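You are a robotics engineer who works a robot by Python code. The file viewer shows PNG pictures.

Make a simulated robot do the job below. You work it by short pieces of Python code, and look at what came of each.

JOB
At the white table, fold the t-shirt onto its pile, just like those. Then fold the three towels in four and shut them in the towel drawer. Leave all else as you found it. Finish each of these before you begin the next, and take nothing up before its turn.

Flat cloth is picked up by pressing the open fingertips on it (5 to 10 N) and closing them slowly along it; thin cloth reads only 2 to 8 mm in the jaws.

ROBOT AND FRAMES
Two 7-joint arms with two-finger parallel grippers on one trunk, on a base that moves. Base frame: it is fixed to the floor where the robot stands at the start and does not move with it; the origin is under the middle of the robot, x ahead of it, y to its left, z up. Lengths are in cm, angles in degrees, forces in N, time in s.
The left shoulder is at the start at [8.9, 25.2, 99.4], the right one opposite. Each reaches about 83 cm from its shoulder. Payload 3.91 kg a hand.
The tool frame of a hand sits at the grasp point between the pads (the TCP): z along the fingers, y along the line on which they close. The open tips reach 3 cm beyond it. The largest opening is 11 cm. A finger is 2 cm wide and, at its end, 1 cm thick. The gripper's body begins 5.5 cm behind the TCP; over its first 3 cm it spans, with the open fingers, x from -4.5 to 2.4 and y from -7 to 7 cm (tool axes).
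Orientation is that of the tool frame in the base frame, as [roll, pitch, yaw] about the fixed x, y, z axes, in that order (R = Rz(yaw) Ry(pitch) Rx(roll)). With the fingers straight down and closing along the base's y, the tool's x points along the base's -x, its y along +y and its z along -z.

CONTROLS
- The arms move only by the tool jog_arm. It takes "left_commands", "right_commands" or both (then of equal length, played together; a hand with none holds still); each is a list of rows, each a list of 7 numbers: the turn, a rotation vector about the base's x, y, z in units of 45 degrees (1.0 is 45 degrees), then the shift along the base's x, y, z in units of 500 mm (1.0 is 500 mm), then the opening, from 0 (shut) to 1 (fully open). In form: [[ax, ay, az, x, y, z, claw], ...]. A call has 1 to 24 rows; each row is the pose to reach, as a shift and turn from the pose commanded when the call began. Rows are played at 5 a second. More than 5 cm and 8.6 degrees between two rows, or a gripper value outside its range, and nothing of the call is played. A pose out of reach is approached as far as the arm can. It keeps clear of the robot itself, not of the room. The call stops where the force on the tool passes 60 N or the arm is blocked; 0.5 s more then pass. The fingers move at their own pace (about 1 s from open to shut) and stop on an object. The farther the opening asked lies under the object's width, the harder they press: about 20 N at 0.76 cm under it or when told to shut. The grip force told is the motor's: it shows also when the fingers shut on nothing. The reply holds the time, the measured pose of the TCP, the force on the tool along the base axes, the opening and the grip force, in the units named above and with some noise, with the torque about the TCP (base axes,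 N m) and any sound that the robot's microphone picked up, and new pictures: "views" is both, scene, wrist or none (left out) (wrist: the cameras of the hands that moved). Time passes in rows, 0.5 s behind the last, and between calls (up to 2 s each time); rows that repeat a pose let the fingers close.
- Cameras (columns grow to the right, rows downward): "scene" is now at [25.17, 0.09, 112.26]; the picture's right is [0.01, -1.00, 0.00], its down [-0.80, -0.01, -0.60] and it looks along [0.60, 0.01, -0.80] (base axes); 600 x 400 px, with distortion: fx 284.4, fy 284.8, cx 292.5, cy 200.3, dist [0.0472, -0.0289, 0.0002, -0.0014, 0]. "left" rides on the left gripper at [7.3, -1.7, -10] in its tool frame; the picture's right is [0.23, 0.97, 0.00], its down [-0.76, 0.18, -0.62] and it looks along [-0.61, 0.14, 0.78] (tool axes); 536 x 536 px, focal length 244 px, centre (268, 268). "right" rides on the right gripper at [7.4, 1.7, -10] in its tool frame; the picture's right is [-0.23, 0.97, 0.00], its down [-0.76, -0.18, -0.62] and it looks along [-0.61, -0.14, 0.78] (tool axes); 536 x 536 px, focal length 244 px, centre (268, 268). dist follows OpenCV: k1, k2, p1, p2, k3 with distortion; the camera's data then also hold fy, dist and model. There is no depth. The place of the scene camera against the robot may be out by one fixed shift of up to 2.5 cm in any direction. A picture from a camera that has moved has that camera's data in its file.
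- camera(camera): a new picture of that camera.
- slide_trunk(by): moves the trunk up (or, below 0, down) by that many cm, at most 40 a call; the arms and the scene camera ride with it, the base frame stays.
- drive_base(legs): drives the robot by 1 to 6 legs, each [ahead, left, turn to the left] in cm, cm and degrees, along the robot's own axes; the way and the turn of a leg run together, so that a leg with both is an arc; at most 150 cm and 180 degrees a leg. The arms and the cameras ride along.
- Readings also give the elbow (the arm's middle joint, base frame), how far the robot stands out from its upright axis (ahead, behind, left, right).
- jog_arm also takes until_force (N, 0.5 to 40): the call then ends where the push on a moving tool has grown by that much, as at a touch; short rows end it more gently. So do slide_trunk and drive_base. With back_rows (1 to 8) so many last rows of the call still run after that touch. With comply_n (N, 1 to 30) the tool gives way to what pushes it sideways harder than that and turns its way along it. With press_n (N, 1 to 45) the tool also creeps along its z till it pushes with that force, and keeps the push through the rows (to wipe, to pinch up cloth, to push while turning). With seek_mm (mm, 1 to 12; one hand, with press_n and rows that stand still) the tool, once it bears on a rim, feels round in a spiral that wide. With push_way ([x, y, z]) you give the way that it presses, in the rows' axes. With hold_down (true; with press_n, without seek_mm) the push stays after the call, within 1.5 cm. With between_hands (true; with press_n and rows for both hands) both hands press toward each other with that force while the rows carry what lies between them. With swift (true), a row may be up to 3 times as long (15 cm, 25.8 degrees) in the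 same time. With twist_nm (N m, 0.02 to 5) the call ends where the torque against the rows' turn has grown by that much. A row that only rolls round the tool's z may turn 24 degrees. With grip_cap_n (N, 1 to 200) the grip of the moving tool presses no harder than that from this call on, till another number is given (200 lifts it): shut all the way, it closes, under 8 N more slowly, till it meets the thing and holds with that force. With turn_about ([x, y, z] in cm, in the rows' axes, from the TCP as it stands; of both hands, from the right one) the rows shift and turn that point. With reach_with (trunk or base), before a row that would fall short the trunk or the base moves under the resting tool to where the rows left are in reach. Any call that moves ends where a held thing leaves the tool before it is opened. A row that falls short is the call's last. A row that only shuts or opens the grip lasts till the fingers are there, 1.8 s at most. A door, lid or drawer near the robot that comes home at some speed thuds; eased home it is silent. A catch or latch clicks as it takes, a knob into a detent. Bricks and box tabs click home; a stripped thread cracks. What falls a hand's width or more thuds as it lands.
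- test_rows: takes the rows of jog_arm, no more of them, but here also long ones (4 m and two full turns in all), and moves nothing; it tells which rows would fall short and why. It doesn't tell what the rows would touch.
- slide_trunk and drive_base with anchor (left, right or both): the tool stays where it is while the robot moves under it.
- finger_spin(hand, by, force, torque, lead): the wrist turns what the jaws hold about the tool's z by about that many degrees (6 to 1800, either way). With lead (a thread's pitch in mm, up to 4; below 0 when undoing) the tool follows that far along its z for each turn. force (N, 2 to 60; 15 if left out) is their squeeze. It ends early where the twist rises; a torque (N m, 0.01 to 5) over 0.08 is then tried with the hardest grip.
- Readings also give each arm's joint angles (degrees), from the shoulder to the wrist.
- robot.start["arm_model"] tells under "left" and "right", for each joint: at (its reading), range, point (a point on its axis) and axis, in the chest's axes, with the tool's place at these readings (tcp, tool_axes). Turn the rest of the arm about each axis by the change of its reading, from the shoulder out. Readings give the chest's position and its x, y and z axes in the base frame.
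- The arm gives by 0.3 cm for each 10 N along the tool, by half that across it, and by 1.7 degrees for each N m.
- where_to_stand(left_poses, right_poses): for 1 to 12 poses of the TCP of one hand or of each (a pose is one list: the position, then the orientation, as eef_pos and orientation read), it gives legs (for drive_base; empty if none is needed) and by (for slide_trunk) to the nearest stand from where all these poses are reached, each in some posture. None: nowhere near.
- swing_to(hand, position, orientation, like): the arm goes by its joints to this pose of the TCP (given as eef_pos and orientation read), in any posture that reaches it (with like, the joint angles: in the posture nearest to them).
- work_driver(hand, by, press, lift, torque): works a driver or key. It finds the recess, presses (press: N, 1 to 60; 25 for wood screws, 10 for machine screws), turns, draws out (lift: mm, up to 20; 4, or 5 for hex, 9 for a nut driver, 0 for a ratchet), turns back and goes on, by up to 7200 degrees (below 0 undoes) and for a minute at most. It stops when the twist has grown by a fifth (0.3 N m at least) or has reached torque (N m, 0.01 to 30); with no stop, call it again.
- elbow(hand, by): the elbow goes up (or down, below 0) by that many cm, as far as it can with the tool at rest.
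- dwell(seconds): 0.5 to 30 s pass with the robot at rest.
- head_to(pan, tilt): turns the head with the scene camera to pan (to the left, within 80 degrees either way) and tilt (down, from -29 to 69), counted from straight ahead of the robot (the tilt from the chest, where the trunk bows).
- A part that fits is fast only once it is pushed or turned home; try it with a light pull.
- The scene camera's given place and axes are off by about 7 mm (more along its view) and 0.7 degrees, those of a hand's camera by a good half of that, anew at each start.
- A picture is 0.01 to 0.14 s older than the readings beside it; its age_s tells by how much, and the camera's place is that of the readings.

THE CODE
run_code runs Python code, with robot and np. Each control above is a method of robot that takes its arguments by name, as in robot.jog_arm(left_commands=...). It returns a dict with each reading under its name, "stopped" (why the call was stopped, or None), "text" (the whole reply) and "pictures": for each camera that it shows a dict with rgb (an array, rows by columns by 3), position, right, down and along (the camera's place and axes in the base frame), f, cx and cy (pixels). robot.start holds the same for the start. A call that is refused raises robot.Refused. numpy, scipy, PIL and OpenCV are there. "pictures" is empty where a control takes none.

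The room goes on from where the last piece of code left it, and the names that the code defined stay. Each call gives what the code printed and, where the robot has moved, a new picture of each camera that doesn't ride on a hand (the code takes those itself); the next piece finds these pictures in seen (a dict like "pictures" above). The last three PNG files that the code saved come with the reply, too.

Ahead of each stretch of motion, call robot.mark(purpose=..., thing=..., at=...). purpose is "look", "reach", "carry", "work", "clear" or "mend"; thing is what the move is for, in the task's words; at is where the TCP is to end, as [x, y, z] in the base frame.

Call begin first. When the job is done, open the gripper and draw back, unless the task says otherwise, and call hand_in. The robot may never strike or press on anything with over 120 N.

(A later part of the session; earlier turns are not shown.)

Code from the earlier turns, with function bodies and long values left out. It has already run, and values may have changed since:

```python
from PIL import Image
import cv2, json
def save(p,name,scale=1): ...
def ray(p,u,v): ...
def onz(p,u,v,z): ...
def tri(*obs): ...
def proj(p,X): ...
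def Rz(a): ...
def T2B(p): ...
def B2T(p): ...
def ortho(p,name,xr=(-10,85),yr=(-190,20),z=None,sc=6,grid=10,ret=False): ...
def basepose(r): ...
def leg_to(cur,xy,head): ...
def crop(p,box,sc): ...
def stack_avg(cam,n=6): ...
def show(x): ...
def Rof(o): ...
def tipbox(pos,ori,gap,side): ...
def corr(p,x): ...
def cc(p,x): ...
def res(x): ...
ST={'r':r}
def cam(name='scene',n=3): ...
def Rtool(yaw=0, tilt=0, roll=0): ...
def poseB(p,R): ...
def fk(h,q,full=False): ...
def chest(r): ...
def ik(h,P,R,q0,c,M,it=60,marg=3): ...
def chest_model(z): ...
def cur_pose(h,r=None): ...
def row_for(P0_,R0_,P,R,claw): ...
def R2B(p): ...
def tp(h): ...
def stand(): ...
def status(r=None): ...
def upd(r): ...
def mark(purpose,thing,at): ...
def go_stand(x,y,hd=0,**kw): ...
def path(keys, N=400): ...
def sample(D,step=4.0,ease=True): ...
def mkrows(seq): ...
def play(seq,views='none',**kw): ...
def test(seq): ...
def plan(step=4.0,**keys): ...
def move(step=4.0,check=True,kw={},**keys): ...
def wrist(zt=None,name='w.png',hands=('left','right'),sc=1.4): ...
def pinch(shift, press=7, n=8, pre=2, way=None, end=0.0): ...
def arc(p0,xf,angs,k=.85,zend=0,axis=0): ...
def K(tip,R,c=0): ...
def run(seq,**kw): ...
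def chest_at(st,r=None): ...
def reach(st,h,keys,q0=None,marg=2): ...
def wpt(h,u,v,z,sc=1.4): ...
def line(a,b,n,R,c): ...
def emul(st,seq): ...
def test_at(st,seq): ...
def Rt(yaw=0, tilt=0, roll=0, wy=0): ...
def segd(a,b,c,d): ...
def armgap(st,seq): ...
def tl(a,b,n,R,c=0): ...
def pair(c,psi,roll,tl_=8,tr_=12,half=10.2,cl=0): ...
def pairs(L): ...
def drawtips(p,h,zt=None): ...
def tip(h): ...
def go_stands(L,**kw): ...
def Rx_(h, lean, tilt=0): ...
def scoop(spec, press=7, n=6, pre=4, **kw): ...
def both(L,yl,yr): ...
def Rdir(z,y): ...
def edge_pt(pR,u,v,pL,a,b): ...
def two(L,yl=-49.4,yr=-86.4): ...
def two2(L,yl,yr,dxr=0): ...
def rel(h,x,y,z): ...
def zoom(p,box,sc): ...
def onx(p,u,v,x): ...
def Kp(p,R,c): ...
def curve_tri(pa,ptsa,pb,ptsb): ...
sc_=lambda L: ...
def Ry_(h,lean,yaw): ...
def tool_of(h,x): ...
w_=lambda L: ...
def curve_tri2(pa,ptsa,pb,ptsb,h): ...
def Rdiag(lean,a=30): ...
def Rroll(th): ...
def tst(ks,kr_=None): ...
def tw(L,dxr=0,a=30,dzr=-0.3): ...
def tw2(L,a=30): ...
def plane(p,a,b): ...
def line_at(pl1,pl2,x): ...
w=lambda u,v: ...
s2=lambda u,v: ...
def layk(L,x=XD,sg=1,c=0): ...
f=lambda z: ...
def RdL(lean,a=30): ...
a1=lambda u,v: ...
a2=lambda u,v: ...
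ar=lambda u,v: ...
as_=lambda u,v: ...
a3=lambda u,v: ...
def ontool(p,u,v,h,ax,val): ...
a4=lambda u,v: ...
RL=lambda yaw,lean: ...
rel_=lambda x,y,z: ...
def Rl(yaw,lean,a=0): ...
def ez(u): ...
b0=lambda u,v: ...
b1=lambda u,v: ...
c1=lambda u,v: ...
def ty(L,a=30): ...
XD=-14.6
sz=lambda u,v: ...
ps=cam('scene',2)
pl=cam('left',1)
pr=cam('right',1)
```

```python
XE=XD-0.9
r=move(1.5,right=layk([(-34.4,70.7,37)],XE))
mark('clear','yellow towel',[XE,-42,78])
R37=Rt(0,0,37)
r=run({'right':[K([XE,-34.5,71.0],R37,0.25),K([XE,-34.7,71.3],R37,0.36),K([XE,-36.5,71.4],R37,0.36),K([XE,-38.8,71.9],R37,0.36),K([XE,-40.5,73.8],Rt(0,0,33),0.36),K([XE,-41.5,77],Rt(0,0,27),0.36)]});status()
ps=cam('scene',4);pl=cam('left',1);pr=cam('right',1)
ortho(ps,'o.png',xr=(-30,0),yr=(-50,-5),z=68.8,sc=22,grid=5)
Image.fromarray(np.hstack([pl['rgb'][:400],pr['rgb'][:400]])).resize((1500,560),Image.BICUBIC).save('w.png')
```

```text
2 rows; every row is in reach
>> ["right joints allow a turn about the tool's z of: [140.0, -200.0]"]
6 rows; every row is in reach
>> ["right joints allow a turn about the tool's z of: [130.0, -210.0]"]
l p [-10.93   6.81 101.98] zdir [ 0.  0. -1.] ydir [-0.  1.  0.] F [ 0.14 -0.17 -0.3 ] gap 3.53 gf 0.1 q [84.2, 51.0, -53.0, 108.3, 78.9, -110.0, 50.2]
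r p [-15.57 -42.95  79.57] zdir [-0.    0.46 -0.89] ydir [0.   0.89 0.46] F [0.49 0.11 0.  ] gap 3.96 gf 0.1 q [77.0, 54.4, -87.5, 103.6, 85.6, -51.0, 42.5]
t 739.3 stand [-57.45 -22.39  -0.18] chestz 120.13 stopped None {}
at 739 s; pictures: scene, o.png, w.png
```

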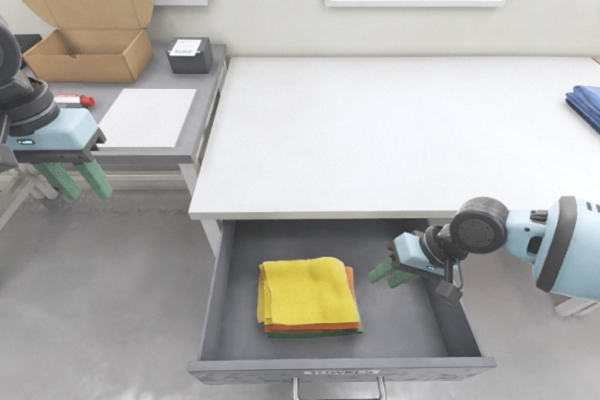

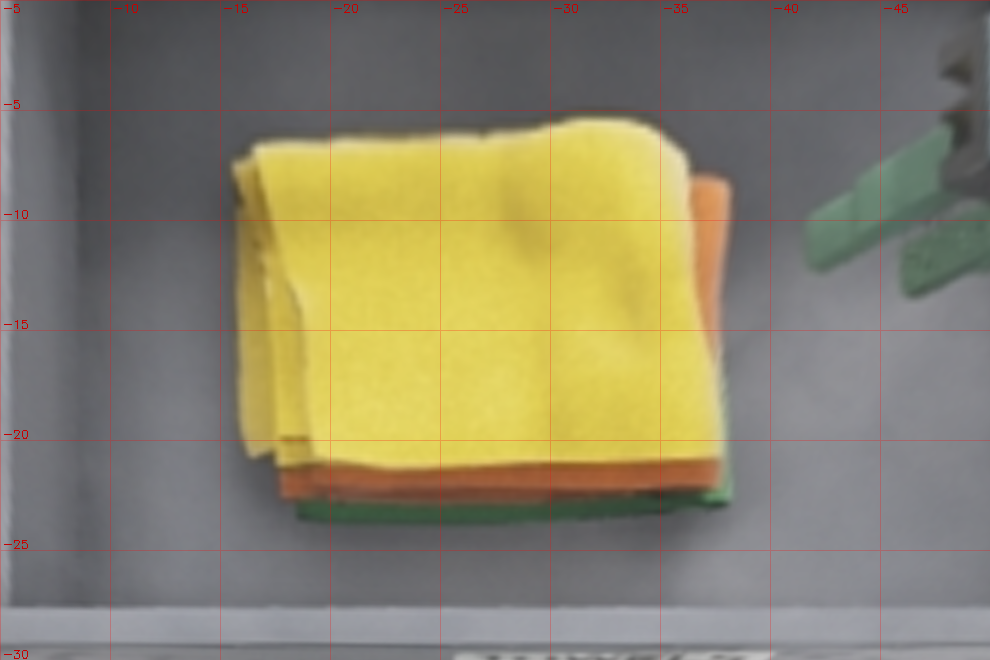

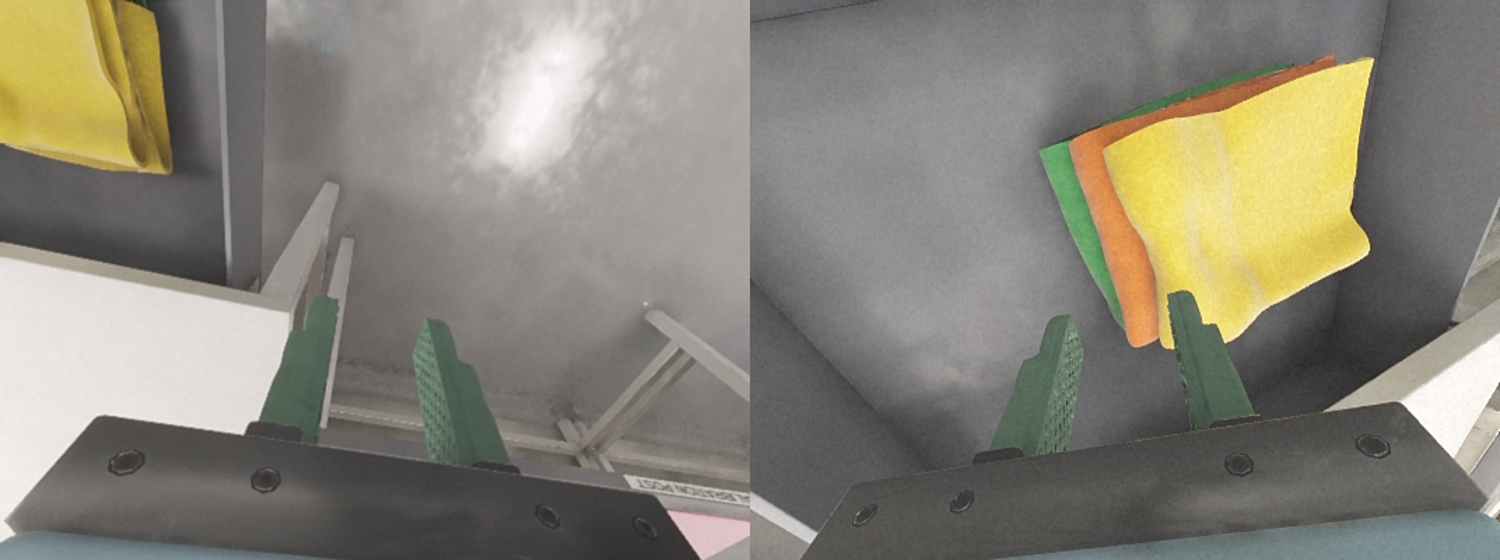

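```python
R0=Rt(0,0,0)
mark('mend','yellow towel: even out the top layer',[-16.5,-23.8,68.5])
r=move(3.5,right=[K([-16,-33,77],Rt(0,0,12),0.38),K([-16.5,-24.2,73],R0,0.38),K([-16.5,-23.9,69.4],R0,0.38)])
t0=tip('right')
seq={'right':[K(t0,R0,0.38)]*4+[K(t0+[0,1.6*f,0],R0,0.38-0.29*f) for f in np.arange(1,7)/6]}
r=play(seq,press_n=5,push_way=[0,0,-1.]);status()
ps=cam('scene',3)
ortho(ps,'o.png',xr=(-30,0),yr=(-50,-5),z=68.8,sc=22,grid=5)
wrist(None,'w.png',('right',),sc=1.8)
```

```text
8 rows; every row is in reach
>> ["right joints allow a turn about the tool's z of: [140.0, -260.0]"]
>> ["right joints allow a turn about the tool's z of: [130.0, -250.0]"]
l p [-10.94   6.78 102.02] zdir [ 0.  0. -1.] ydir [-0.  1.  0.] F [ 0.18 -0.08  0.2 ] gap 3.53 gf 0.1 q [84.2, 51.0, -53.0, 108.3, 78.9, -110.0, 50.2]
r p [-16.43 -22.29  71.89] zdir [ 0.  0. -1.] ydir [-0.  1.  0.] F [-0.12 -1.48  2.6 ] gap 0.97 gf 1.0 q [79.1, 9.1, -99.6, 79.8, 60.8, -71.9, 77.9]
t 744.1 stand [-57.45 -22.39  -0.18] chestz 120.16 stopped None {}
at 744 s; pictures: scene, o.png, w.png
```

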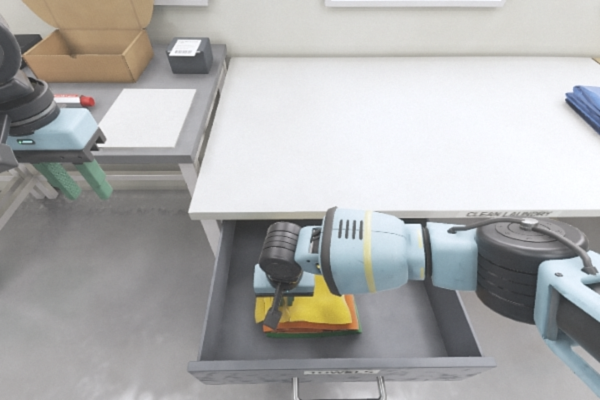

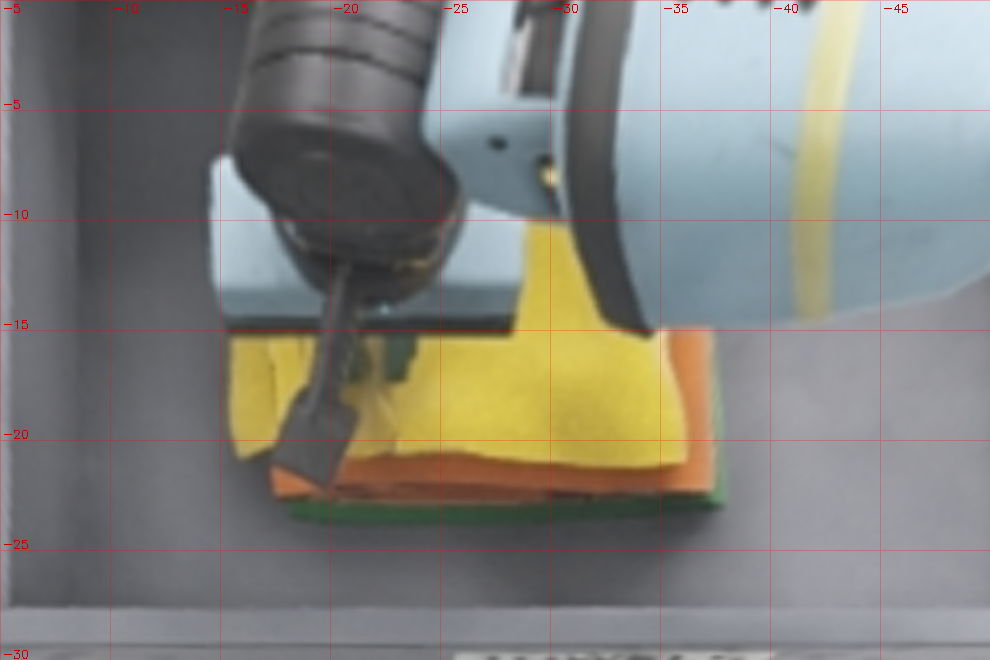

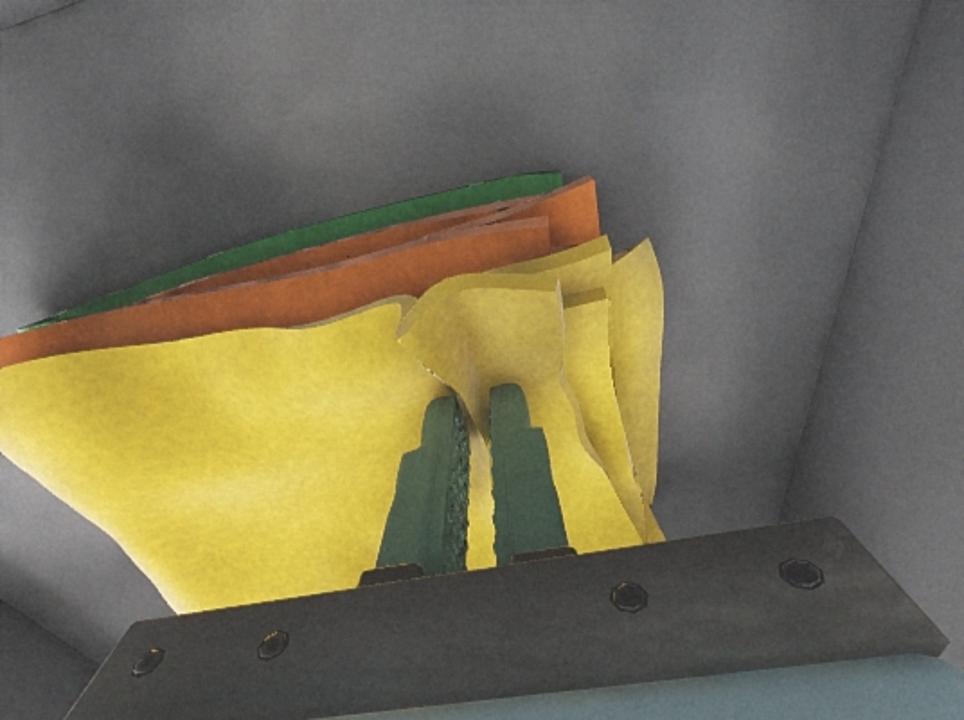

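```python
t0=tip('right');c0=0.09
seq={'right':[K(t0+np.array([0,1.5*f,-0.1]),R0,c0+(0.36-c0)*f) for f in (0.2,0.4,0.6,0.8,1.0,1.0)]}
r=run(seq);status()
mark('clear','yellow towel',[-12,-48,93])
t0=tip('right')
r=move(right=[K(t0+np.array([0,0,2.5]),R0,0.36),K([-15.5,-25,78],R0,0.36),K([-14,-33,88],R0,0.3),K([-12,-48,93],R0,0.2)])
ps=cam('scene',4);pl=cam('left',1);pr=cam('right',1)
ortho(ps,'o.png',xr=(-30,0),yr=(-50,-5),z=68.8,sc=22,grid=5)
Image.fromarray(np.hstack([pl['rgb'][:400],pr['rgb'][:400]])).resize((1500,560),Image.BICUBIC).save('w.png')
```

```text
6 rows; every row is in reach
>> ["right joints allow a turn about the tool's z of: [130.0, -250.0]"]
l p [-10.95   6.78 102.02] zdir [ 0.  0. -1.] ydir [-0.  1.  0.] F [ 0.41 -0.3   0.2 ] gap 3.53 gf 0.1 q [84.2, 51.0, -53.0, 108.3, 78.9, -110.0, 50.2]
r p [-16.43 -20.78  71.75] zdir [-0.01 -0.   -1.  ] ydir [ 0.  1. -0.] F [-0.25 -1.53  3.2 ] gap 3.89 gf 0.0 q [78.7, 6.3, -99.2, 76.8, 61.2, -72.4, 77.7]
t 745.4 stand [-57.45 -22.39  -0.18] chestz 120.16 stopped None {}
11 rows; every row is in reach
>> ["right joints allow a turn about the tool's z of: [110.0, -230.0]"]
at 748 s; pictures: scene, o.png, w.png
```

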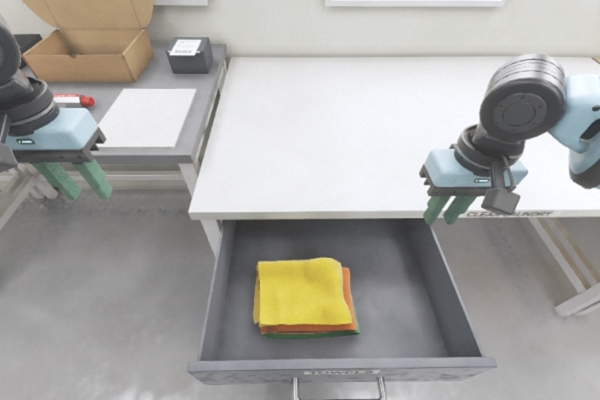

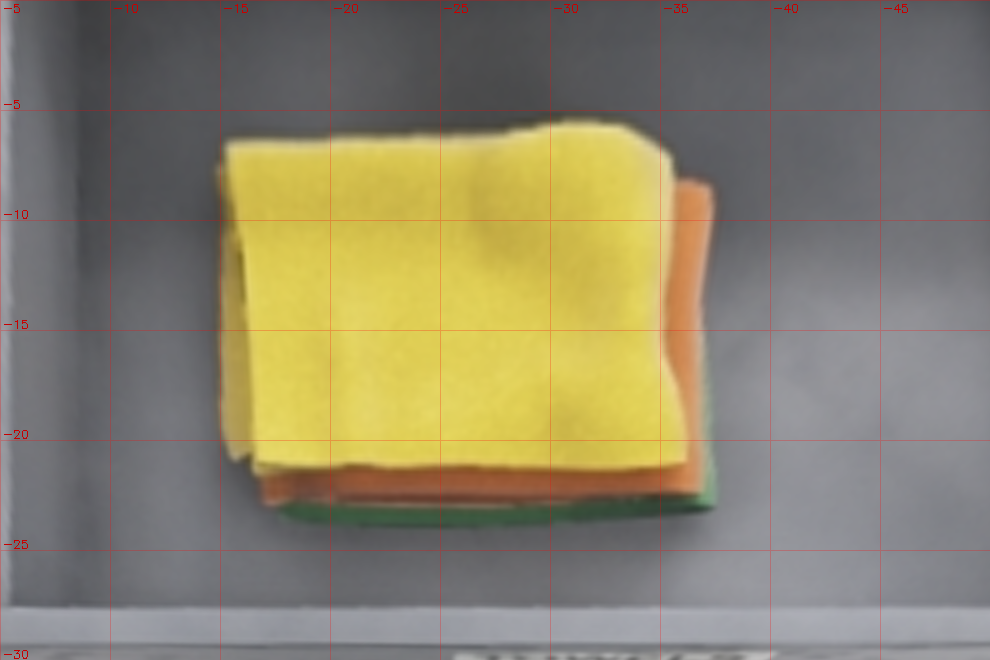

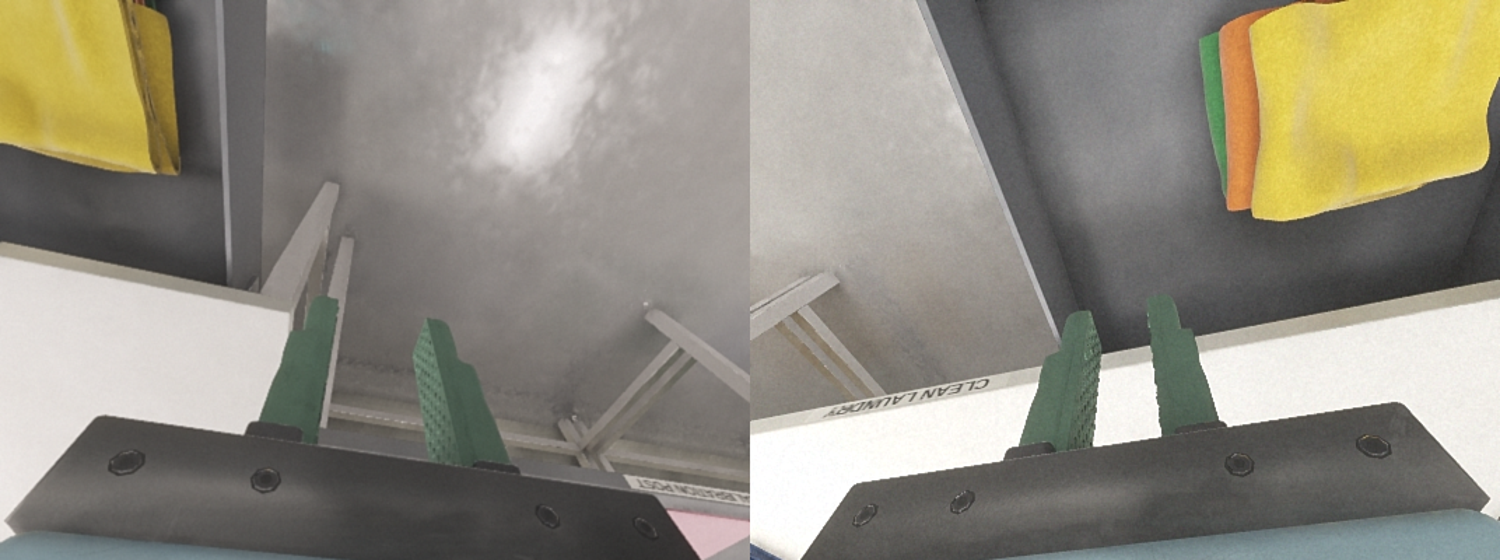

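```python
Image.fromarray(np.hstack([zoom(ps,(245,245,365,345),6),zoom(pr,(310,60,430,160+0),6)])).save('w.png')
uv=proj(ps,T2B([-6.6,-35.2,68.8])).ravel();print(uv)
X,e=tri((ps,*uv),(pr,(1254-750)/1.4,214/1.4));print('far crease corner',np.round(B2T(X),1),np.round(e,2))
uv=proj(ps,T2B([-6.5,-15.3,68.8])).ravel()
X,e=tri((ps,*uv),(pl,152/1.4,172/1.4),(pr,(1487-750)/1.4,165/1.4));print('far open corner',np.round(B2T(X),1),np.round(e,2))
# handle
for pt in [(296,398),(383,397)]: print(np.round(B2T(onz(ps,*pt,67.9)),1))
print(ST['r'].keys())
print({k:v for k,v in ST['r'].items() if 'stand' in k or 'out' in k})
```

```text
[338.7 260.7]
far crease corner [ -8.1 -34.9  70.9] [0.37 0.37]
far open corner [ -8.3 -15.6  72.2] [0.08 0.04 0.05]
[-33.8 -24.1  67.9]
[-33.8 -40.2  67.9]
dict_keys(['stopped', 'text', 'time_s', 'left_eef_pos', 'left_orientation', 'left_force', 'left_wrist_torque', 'left_finger_gap', 'left_grip_force', 'left_joint angles', 'left_elbow', 'right_eef_pos', 'right_orientation', 'right_force', 'right_wrist_torque', 'right_finger_gap', 'right_grip_force', 'right_joint angles', 'right_elbow', 'trunk travel left (down, up)', 'robot x, y, heading', 'stands out', 'chest position', 'chest axes', 'head pan, tilt', 'pictures', "left joints allow a turn about the tool's z of", "right joints allow a turn about the tool's z of", 'left hand out of reach, approached as far as the arm can', 'stopped in row 8 (left hand)', 'left_mean force', 'right_mean force'])
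{'stands out': [52.0, 28.0, 57.0, 57.0], "left joints allow a turn about the tool's z of": [220.0, -120.0], "right joints allow a turn about the tool's z of": [110.0, -230.0], 'left hand out of reach, approached as far as the arm can': 'row 1 (row 1: joint 3, 6 at its end (1 is at the shoulder); short by 1.8 cm and 2.0 degrees)'}
at 748 s; pictures: w.png
```

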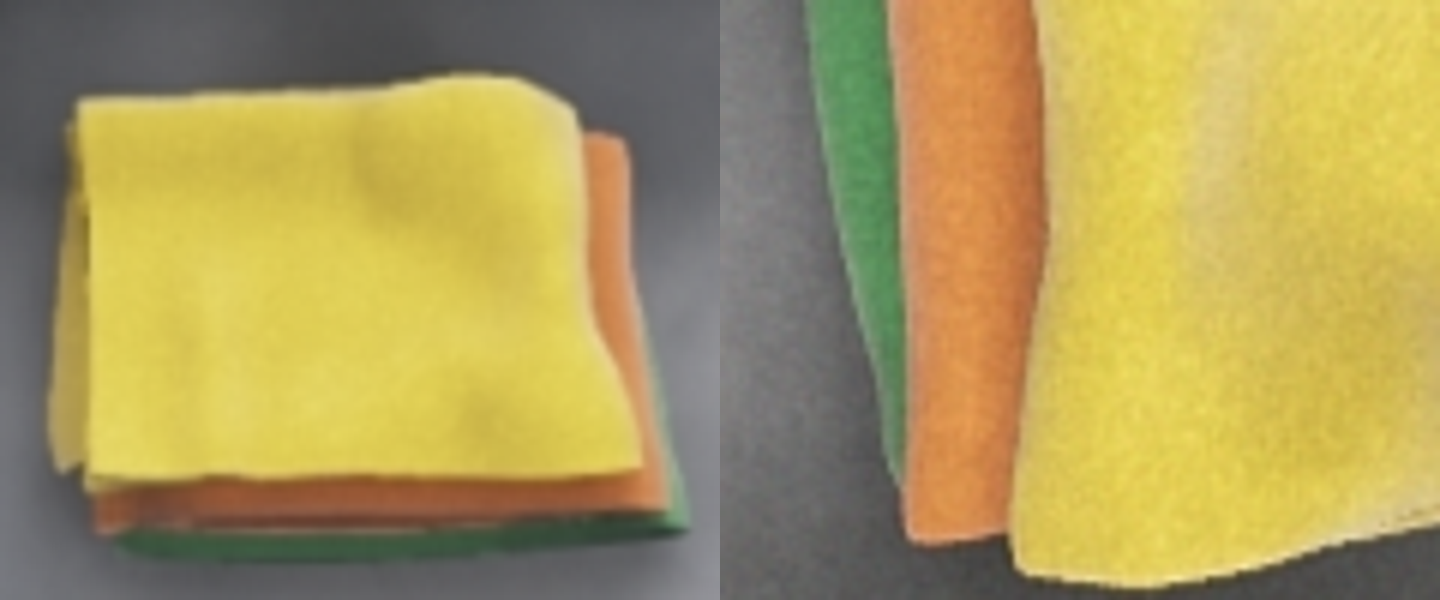

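```python
RB=Rx_('left',47);zb=RB[:,2];B0=np.array([-33.8,-31.8,67.9])
for st in [(-70,-47,0),(-73,-47,0),(-76,-50,0)]:
    ks=[K([st[0]+38,st[1]+22,88],Rz(np.radians(45))@Rx_('left',15),0.3),K(B0-6*zb+[0,0,3],RB,0.26),K(B0+1.2*zb,RB,0.26)]+[K(B0+1.2*zb+[d,0,0],RB,0) for d in(8,16,24,31.3)]
    test_at(st,{'left':ks});print(reach(st,'left',ks))
print(ST['r']['trunk travel left (down, up)'])
```

```text
(-70, -47, 0) every row is in reach
[(array([  75.,   46.,  -72.,  131.,   54., -107.,   31.]), 0.0), (array([  63.,   39., -113.,  129.,  -19.,  -93.,   18.]), 0.0), (array([  62.,   35., -112.,  109.,  -18.,  -78.,   23.]), 0.0), (array([  68.,   33., -109.,  100.,  -10.,  -68.,   20.]), 0.0), (array([  73.,   28., -107.,   87.,   -3.,  -58.,   16.]), 0.0), (array([  76.,   22., -105.,   69.,    4.,  -46.,   11.]), 0.0), (array([  78.,   11., -106.,   43.,   15.,  -31.,    3.]), 0.0)]
(-73, -47, 0) every row is in reach
[(array([  75.,   46.,  -72.,  131.,   54., -107.,   31.]), 0.0), (array([  65.,   40., -110.,  126.,  -15.,  -89.,   16.]), 0.0), (array([  63.,   35., -109.,  106.,  -15.,  -74.,   21.]), 0.0), (array([  69.,   32., -106.,   95.,   -8.,  -65.,   17.]), 0.0), (array([  73.,   26., -105.,   81.,   -1.,  -54.,   13.]), 0.0), (array([  77.,   18., -104.,   60.,    7.,  -41.,    8.]), 0.0), (array([  77.,    1., -106.,   21.,   27.,  -20.,  -10.]), 0.0)]
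(-76, -50, 0) left hand would fall short: row 7 (row 7: the arm is stretched; short by 2.2 cm and 0.0 degrees; the last pose is in reach with the trunk moved by -10.0 cm; with reach_with the robot looks for a place from which the rows are in reach)
[(array([  75.,   46.,  -72.,  131.,   54., -107.,   31.]), 0.0), (array([  65.,   46., -106.,  125.,  -14.,  -81.,   13.]), 0.0), (array([  63.,   39., -105.,  104.,  -15.,  -67.,   18.]), 0.0), (array([  69.,   35., -103.,   92.,   -7.,  -58.,   14.]), 0.0), (array([  73.,   28., -101.,   76.,    1.,  -47.,   10.]), 0.0), (array([  77.,   17., -102.,   52.,   10.,  -33.,    3.]), 0.0), (array([  77.,   -1., -111.,   11.,   48.,  -12.,  -27.]), 1.8)]
[-45.2, 6.3]
at 748 s; pictures: scene
```

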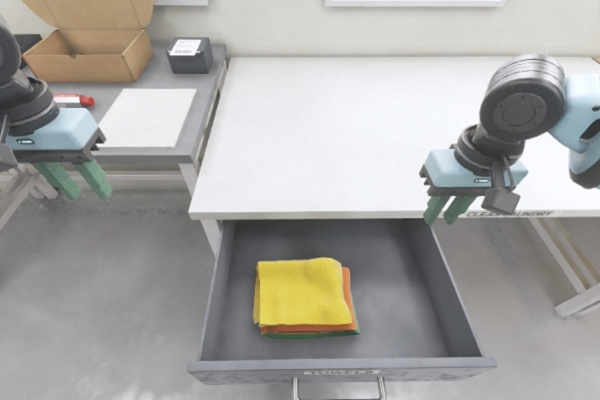

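```python
mark('reach','towel drawer handle',B0+1.2*zb)
go_stands([(-59,-42,0),(-70,-47,0)]);status()
upd(robot.head_to(pan=8,tilt=58))
ps=cam('scene',3);save(ps,'s.png',2)
s=stand()
r=move(left=[K([-31,-25,90],Rz(np.radians(45))@Rx_('left',18),0.3),K([-36.5,-30.5,79],Rx_('left',40),0.28),K(B0-6*zb+[0,0,0.3],RB,0.26)]);status()
pl=cam('left',2)
im=pl['rgb'].copy()
for dy in(-6,0,6):
    u,v=proj(pl,T2B(B0+[0,dy,0])).ravel();cv2.circle(im,(int(u),int(v)),2,(255,0,0),1)
Image.fromarray(im[:400,70:470]).resize((1000,1000),Image.BICUBIC).save('w.png')
```

```text
l p [-23.65 -17.84 101.99] zdir [ 0.  0. -1.] ydir [-0.01  1.    0.  ] F [-0.17 -0.14 -0.1 ] gap 3.53 gf 0.1 q [84.3, 51.0, -53.0, 108.4, 79.0, -110.0, 50.2]
r p [-24.43 -72.57  95.92] zdir [ 0.    0.01 -1.  ] ydir [-0.01  1.    0.01] F [-0.13 -0.05 -0.2 ] gap 2.27 gf 0.1 q [99.7, 52.9, -84.5, 110.6, 83.0, -89.2, 57.1]
t 751.9 stand [-70.39 -47.33   0.22] chestz 120.1 stopped None {}
16 rows; every row is in reach
>> ["left joints allow a turn about the tool's z of: [220.0, -220.0]"]
l p [-40.3  -31.79  74.38] zdir [ 0.73 -0.   -0.68] ydir [ 0.68 -0.    0.73] F [-1.07 -1.16  0.6 ] gap 2.92 gf 0.0 q [67.8, 36.1, -121.6, 123.7, -17.7, -91.4, 25.6]
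r p [-24.5  -72.6   95.94] zdir [ 0.    0.01 -1.  ] ydir [-0.01  1.    0.01] F [-0.13 -0.05 -0.1 ] gap 2.27 gf 0.0 q [99.7, 52.9, -84.5, 110.6, 83.0, -89.2, 57.1]
t 757.3 stand [-70.41 -47.33   0.22] chestz 120.12 stopped None {}
at 757 s; pictures: scene, s.png, w.png
```

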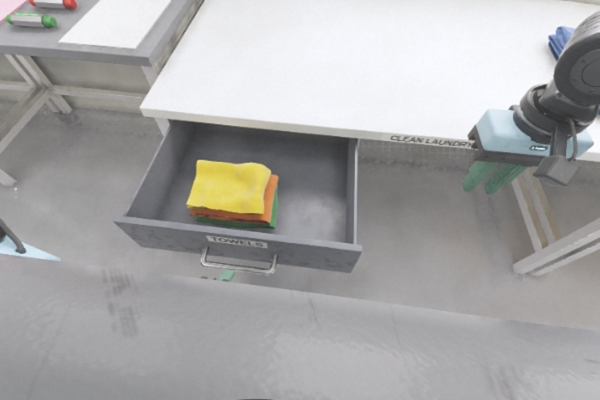

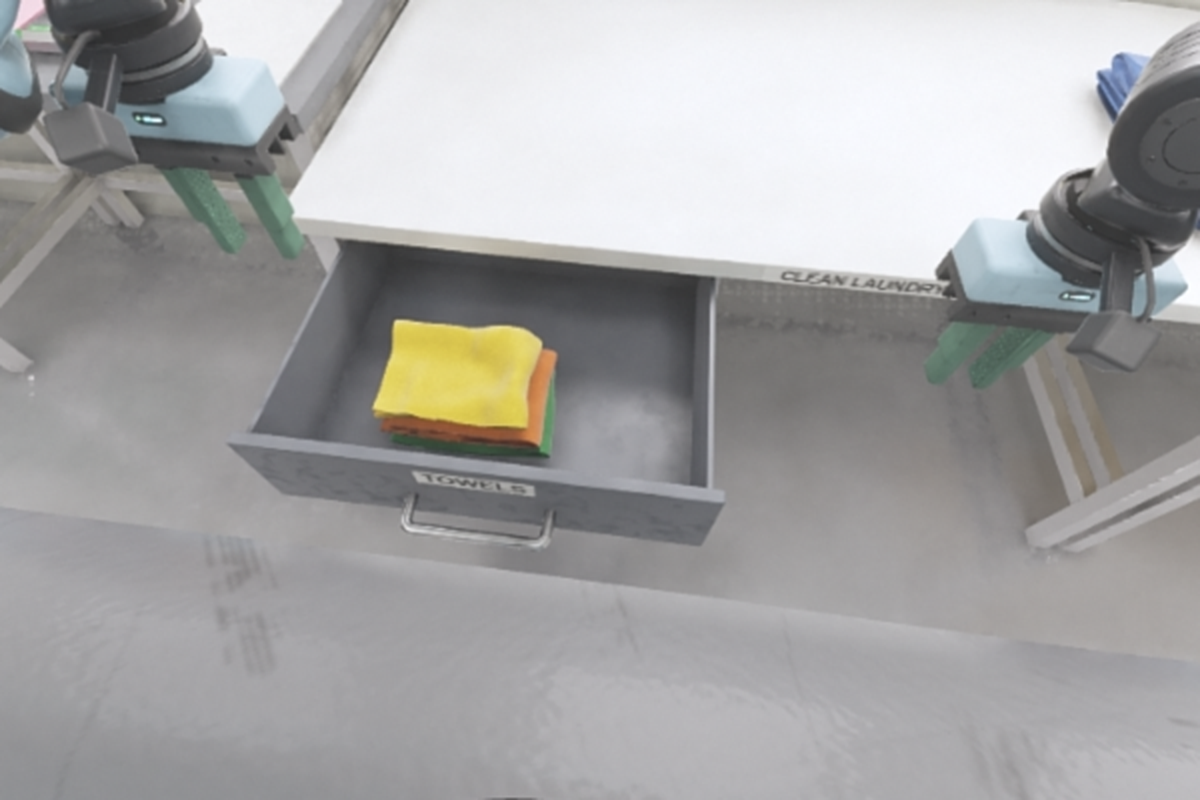

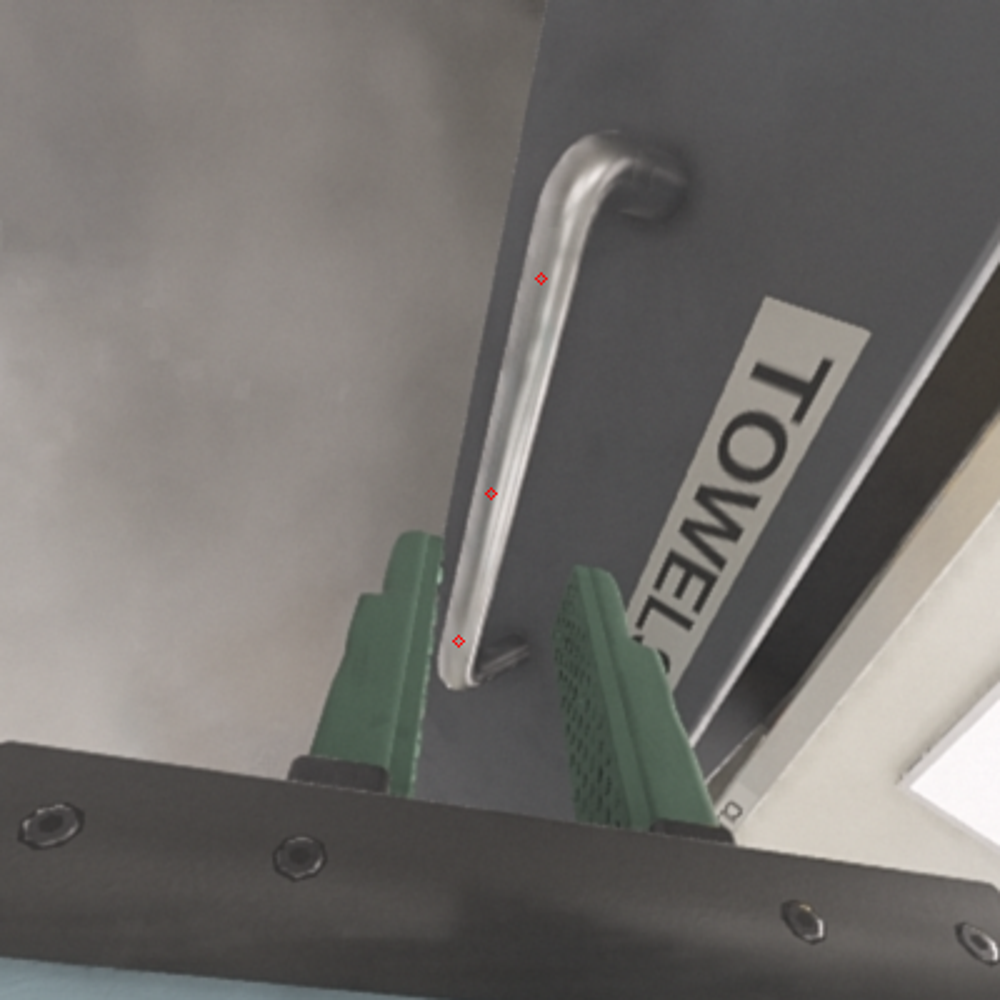

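```python
w5=lambda u,v:(70+u/2.5-.5,v/2.5-.5)
curve_tri2(pl,[w5(545,282),w5(495,495)],ps,[(208.5,264.2),(238,268.5),(266,272.5)],'left')
r=move(2.5,left=[K(B0+1.15*zb+[0.05,0,0.1],RB,0.24)],kw=dict(until_force=8));status()
pl=cam('left',2)
Image.fromarray(pl['rgb'][:400,70:470]).resize((1000,1000),Image.BICUBIC).save('w.png')
```

```text
[-34.8  -25.72  68.75] 0.01 [ 6.08 -0.39  7.86]
[-34.93 -31.17  68.85] 0.0 [ 0.64 -0.4   7.7 ]
4 rows; every row is in reach
>> ["left joints allow a turn about the tool's z of: [220.0, -230.0]"]
l p [-35.1  -31.77  69.25] zdir [ 0.73 -0.   -0.68] ydir [ 0.68 -0.    0.73] F [-1.35 -1.04  0.1 ] gap 2.63 gf 0.0 q [68.2, 33.1, -119.7, 109.1, -15.4, -79.5, 28.1]
r p [-24.5  -72.6   95.94] zdir [ 0.    0.01 -1.  ] ydir [-0.01  1.    0.01] F [-0.22 -0.01 -0.1 ] gap 2.27 gf 0.0 q [99.7, 52.9, -84.5, 110.6, 83.0, -89.1, 57.1]
t 760.7 stand [-70.41 -47.33   0.22] chestz 120.13 stopped None {}
at 761 s; pictures: scene, w.png
```

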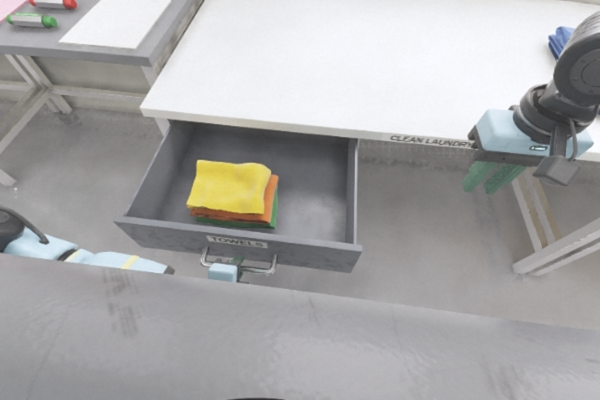

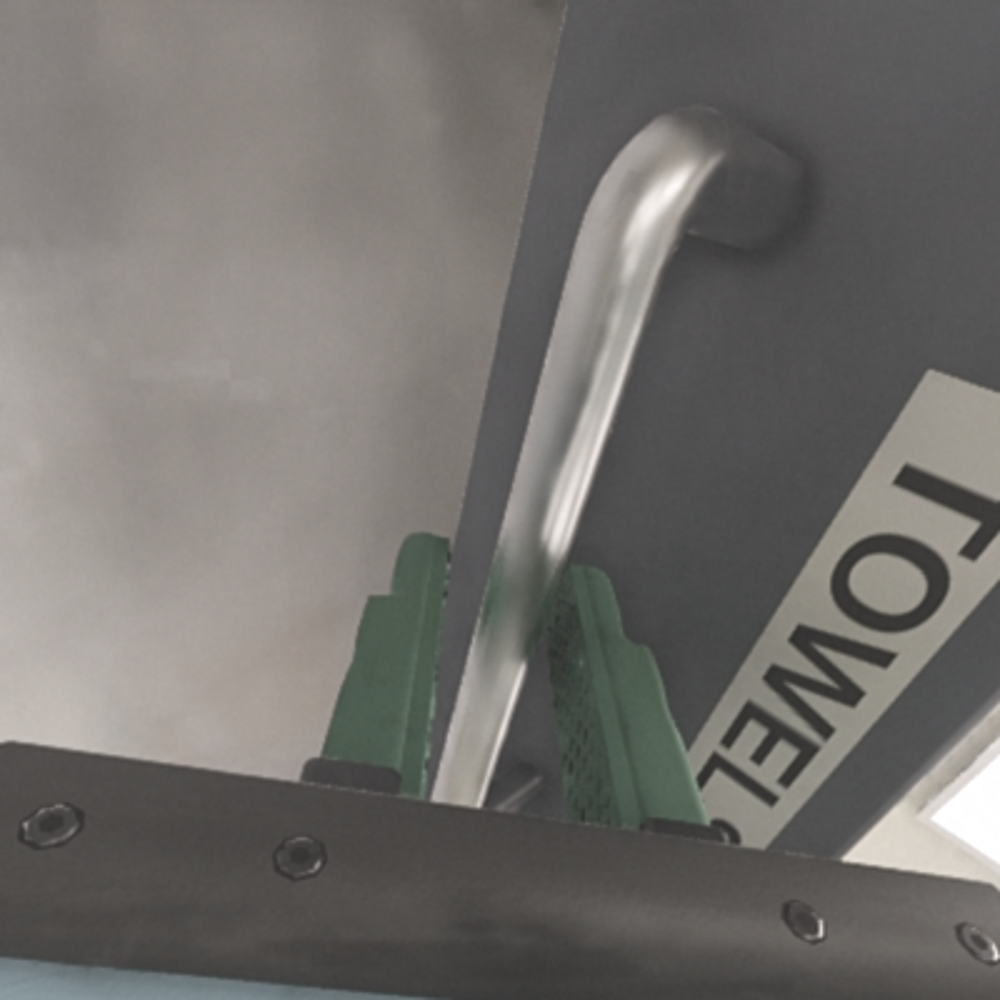

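```python
t0=tip('left')+0.12*RB[:,1]
r=run({'left':[K(t0,RB,0.15),K(t0,RB,0.0)]});status()
mark('work','towel drawer: shut it',t0+[31.2,0,0])
t0=tip('left')
d=np.cumsum([0.6,1.2,1.8]+[2.4]*9+[1.6,0.9,0.5]);print(d[-1])
r=run({'left':[K(t0+[x,0,0],RB,0) for x in d]},comply_n=6);status();print(r['text'][-500:])
ps=cam('scene',2);save(ps,'s.png',2)
pl=cam('left',1);Image.fromarray(pl['rgb']).resize((900,900),Image.BICUBIC).save('w.png')
```

```text
2 rows; every row is in reach
>> ["left joints allow a turn about the tool's z of: [220.0, -230.0]"]
l p [-34.92 -31.78  69.42] zdir [ 0.73  0.   -0.68] ydir [0.68 0.01 0.73] F [ 0.65 -0.51  3.1 ] gap 1.37 gf 19.9 q [68.3, 33.1, -119.3, 109.3, -14.7, -79.5, 28.0]
r p [-24.49 -72.6   95.93] zdir [ 0.    0.01 -1.  ] ydir [-0.01  1.    0.01] F [-0.17 -0.14 -0.1 ] gap 2.27 gf 0.0 q [99.7, 52.9, -84.5, 110.6, 83.0, -89.1, 57.1]
t 761.4 stand [-70.41 -47.33   0.22] chestz 120.14 stopped None {}
28.199999999999996
15 rows; every row is in reach
>> ["left joints allow a turn about the tool's z of: [210.0, -250.0]"]
l p [ -6.8  -31.65  69.51] zdir [ 0.73 -0.   -0.68] ydir [0.68 0.   0.73] F [-3.79  1.82  6.3 ] gap 1.37 gf 20.6 q [78.8, 16.5, -107.0, 56.5, 10.6, -37.7, 8.1]
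r p [-24.54 -72.61  95.94] zdir [ 0.    0.01 -1.  ] ydir [-0.01  1.    0.01] F [-0.26 -0.1  -0.1 ] gap 2.27 gf 0.1 q [99.7, 52.9, -84.5, 110.6, 83.0, -89.2, 57.1]
t 764.8 stand [-70.41 -47.33   0.22] chestz 120.13 stopped None {}
, 0.01]
right_finger_gap: 2.27
right_grip_force: 0.1
right_joint angles: [99.7, 52.9, -84.5, 110.6, 83.0, -89.2, 57.1]
right_elbow: [48.82, -75.6, 115.61]
left joints allow a turn about the tool's z of: [210.0, -250.0]
trunk travel left (down, up): [-45.2, 6.3]
robot x, y, heading: [3.81, -41.39, 24.5]
stands out: [67.0, 28.0, 39.0, 57.0]
chest position: [6.21, -40.15, 120.13]
chest axes: [[0.8536, 0.3887, -0.3468], [-0.4145, 0.9101, -0.0001], [0.3155, 0.1438, 0.938]]
head pan, tilt: [8.0, 57.9]
at 765 s; pictures: scene, s.png, w.png
```

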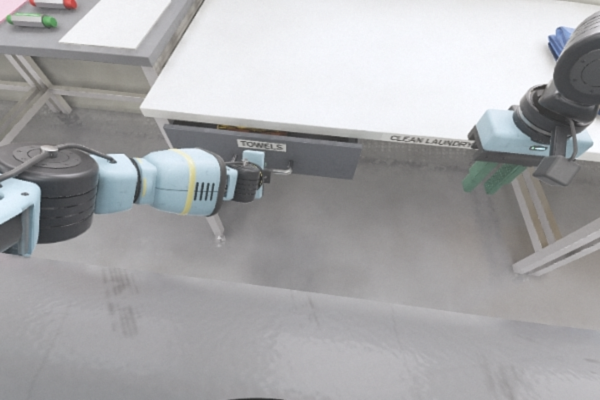

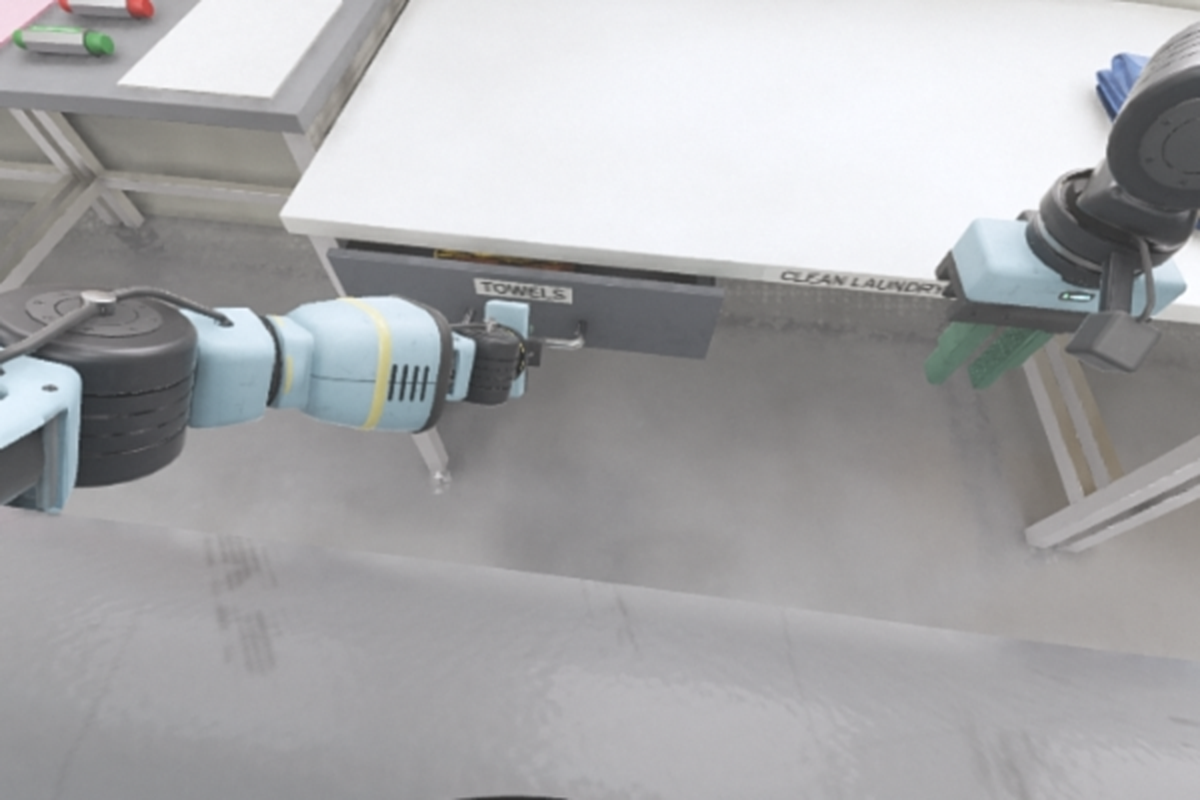

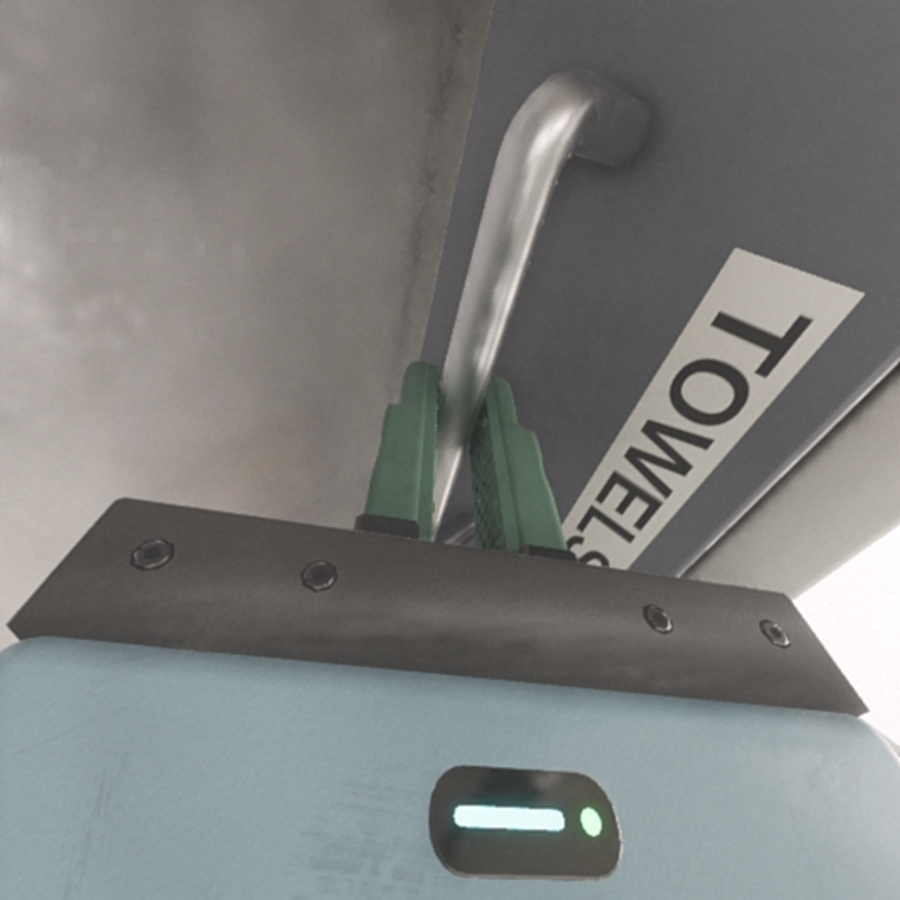

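```python
t0=tip('left');Rn=tp('left')[1]
r=run({'left':[K(t0+[x,0,0.01*x],Rn,0) for x in np.r_[0.5,1.0,1.5,2.0,2.4,np.arange(2.7,4.7,0.25)]]},until_force=7);status();print(tip('left'),tip('left')-1.15*zb)
print([l for l in r['text'].split('\n') if 'sound' in l or 'stop' in l])
ps=cam('scene',2);save(ps,'s.png',2)
pl=cam('left',1);Image.fromarray(pl['rgb']).resize((900,900),Image.BICUBIC).save('w.png')
```

```text
13 rows; every row is in reach
>> ["left joints allow a turn about the tool's z of: [200.0, -260.0]", 'heard: click', "stopped in row 9 (left hand): the force on the tool changed by as much as was asked; the commanded pose now lies on the row's line, as far along as the tool got"]
STOPPED stopped in row 9 (left hand): the force on the tool changed by as much as was asked; the commanded pose now lies on the row's line, as far along as the tool got
l p [ -3.91 -31.63  69.52] zdir [ 0.73 -0.   -0.68] ydir [0.68 0.01 0.73] F [-4.46  1.79  4.4 ] gap 1.37 gf 20.1 q [79.0, 11.4, -106.8, 44.8, 15.7, -31.1, 3.3]
r p [-24.52 -72.61  95.97] zdir [ 0.    0.01 -1.  ] ydir [-0.01  1.    0.01] F [-0.21 -0.23  0.  ] gap 2.27 gf 0.0 q [99.7, 52.9, -84.5, 110.6, 83.0, -89.2, 57.1]
t 767.2 stand [-70.41 -47.33   0.22] chestz 120.14 stopped stopped in row 9 (left hand): the force on the tool changed by as much as was asked; the commanded pose now lies on the row's line, as far along as the tool got {}
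[ -1.72 -31.63  67.47] [ -2.56 -31.63  68.25]
["stopped in row 9 (left hand): the force on the tool changed by as much as was asked; the commanded pose now lies on the row's line, as far along as the tool got"]
at 767 s; pictures: scene, s.png, w.png
```

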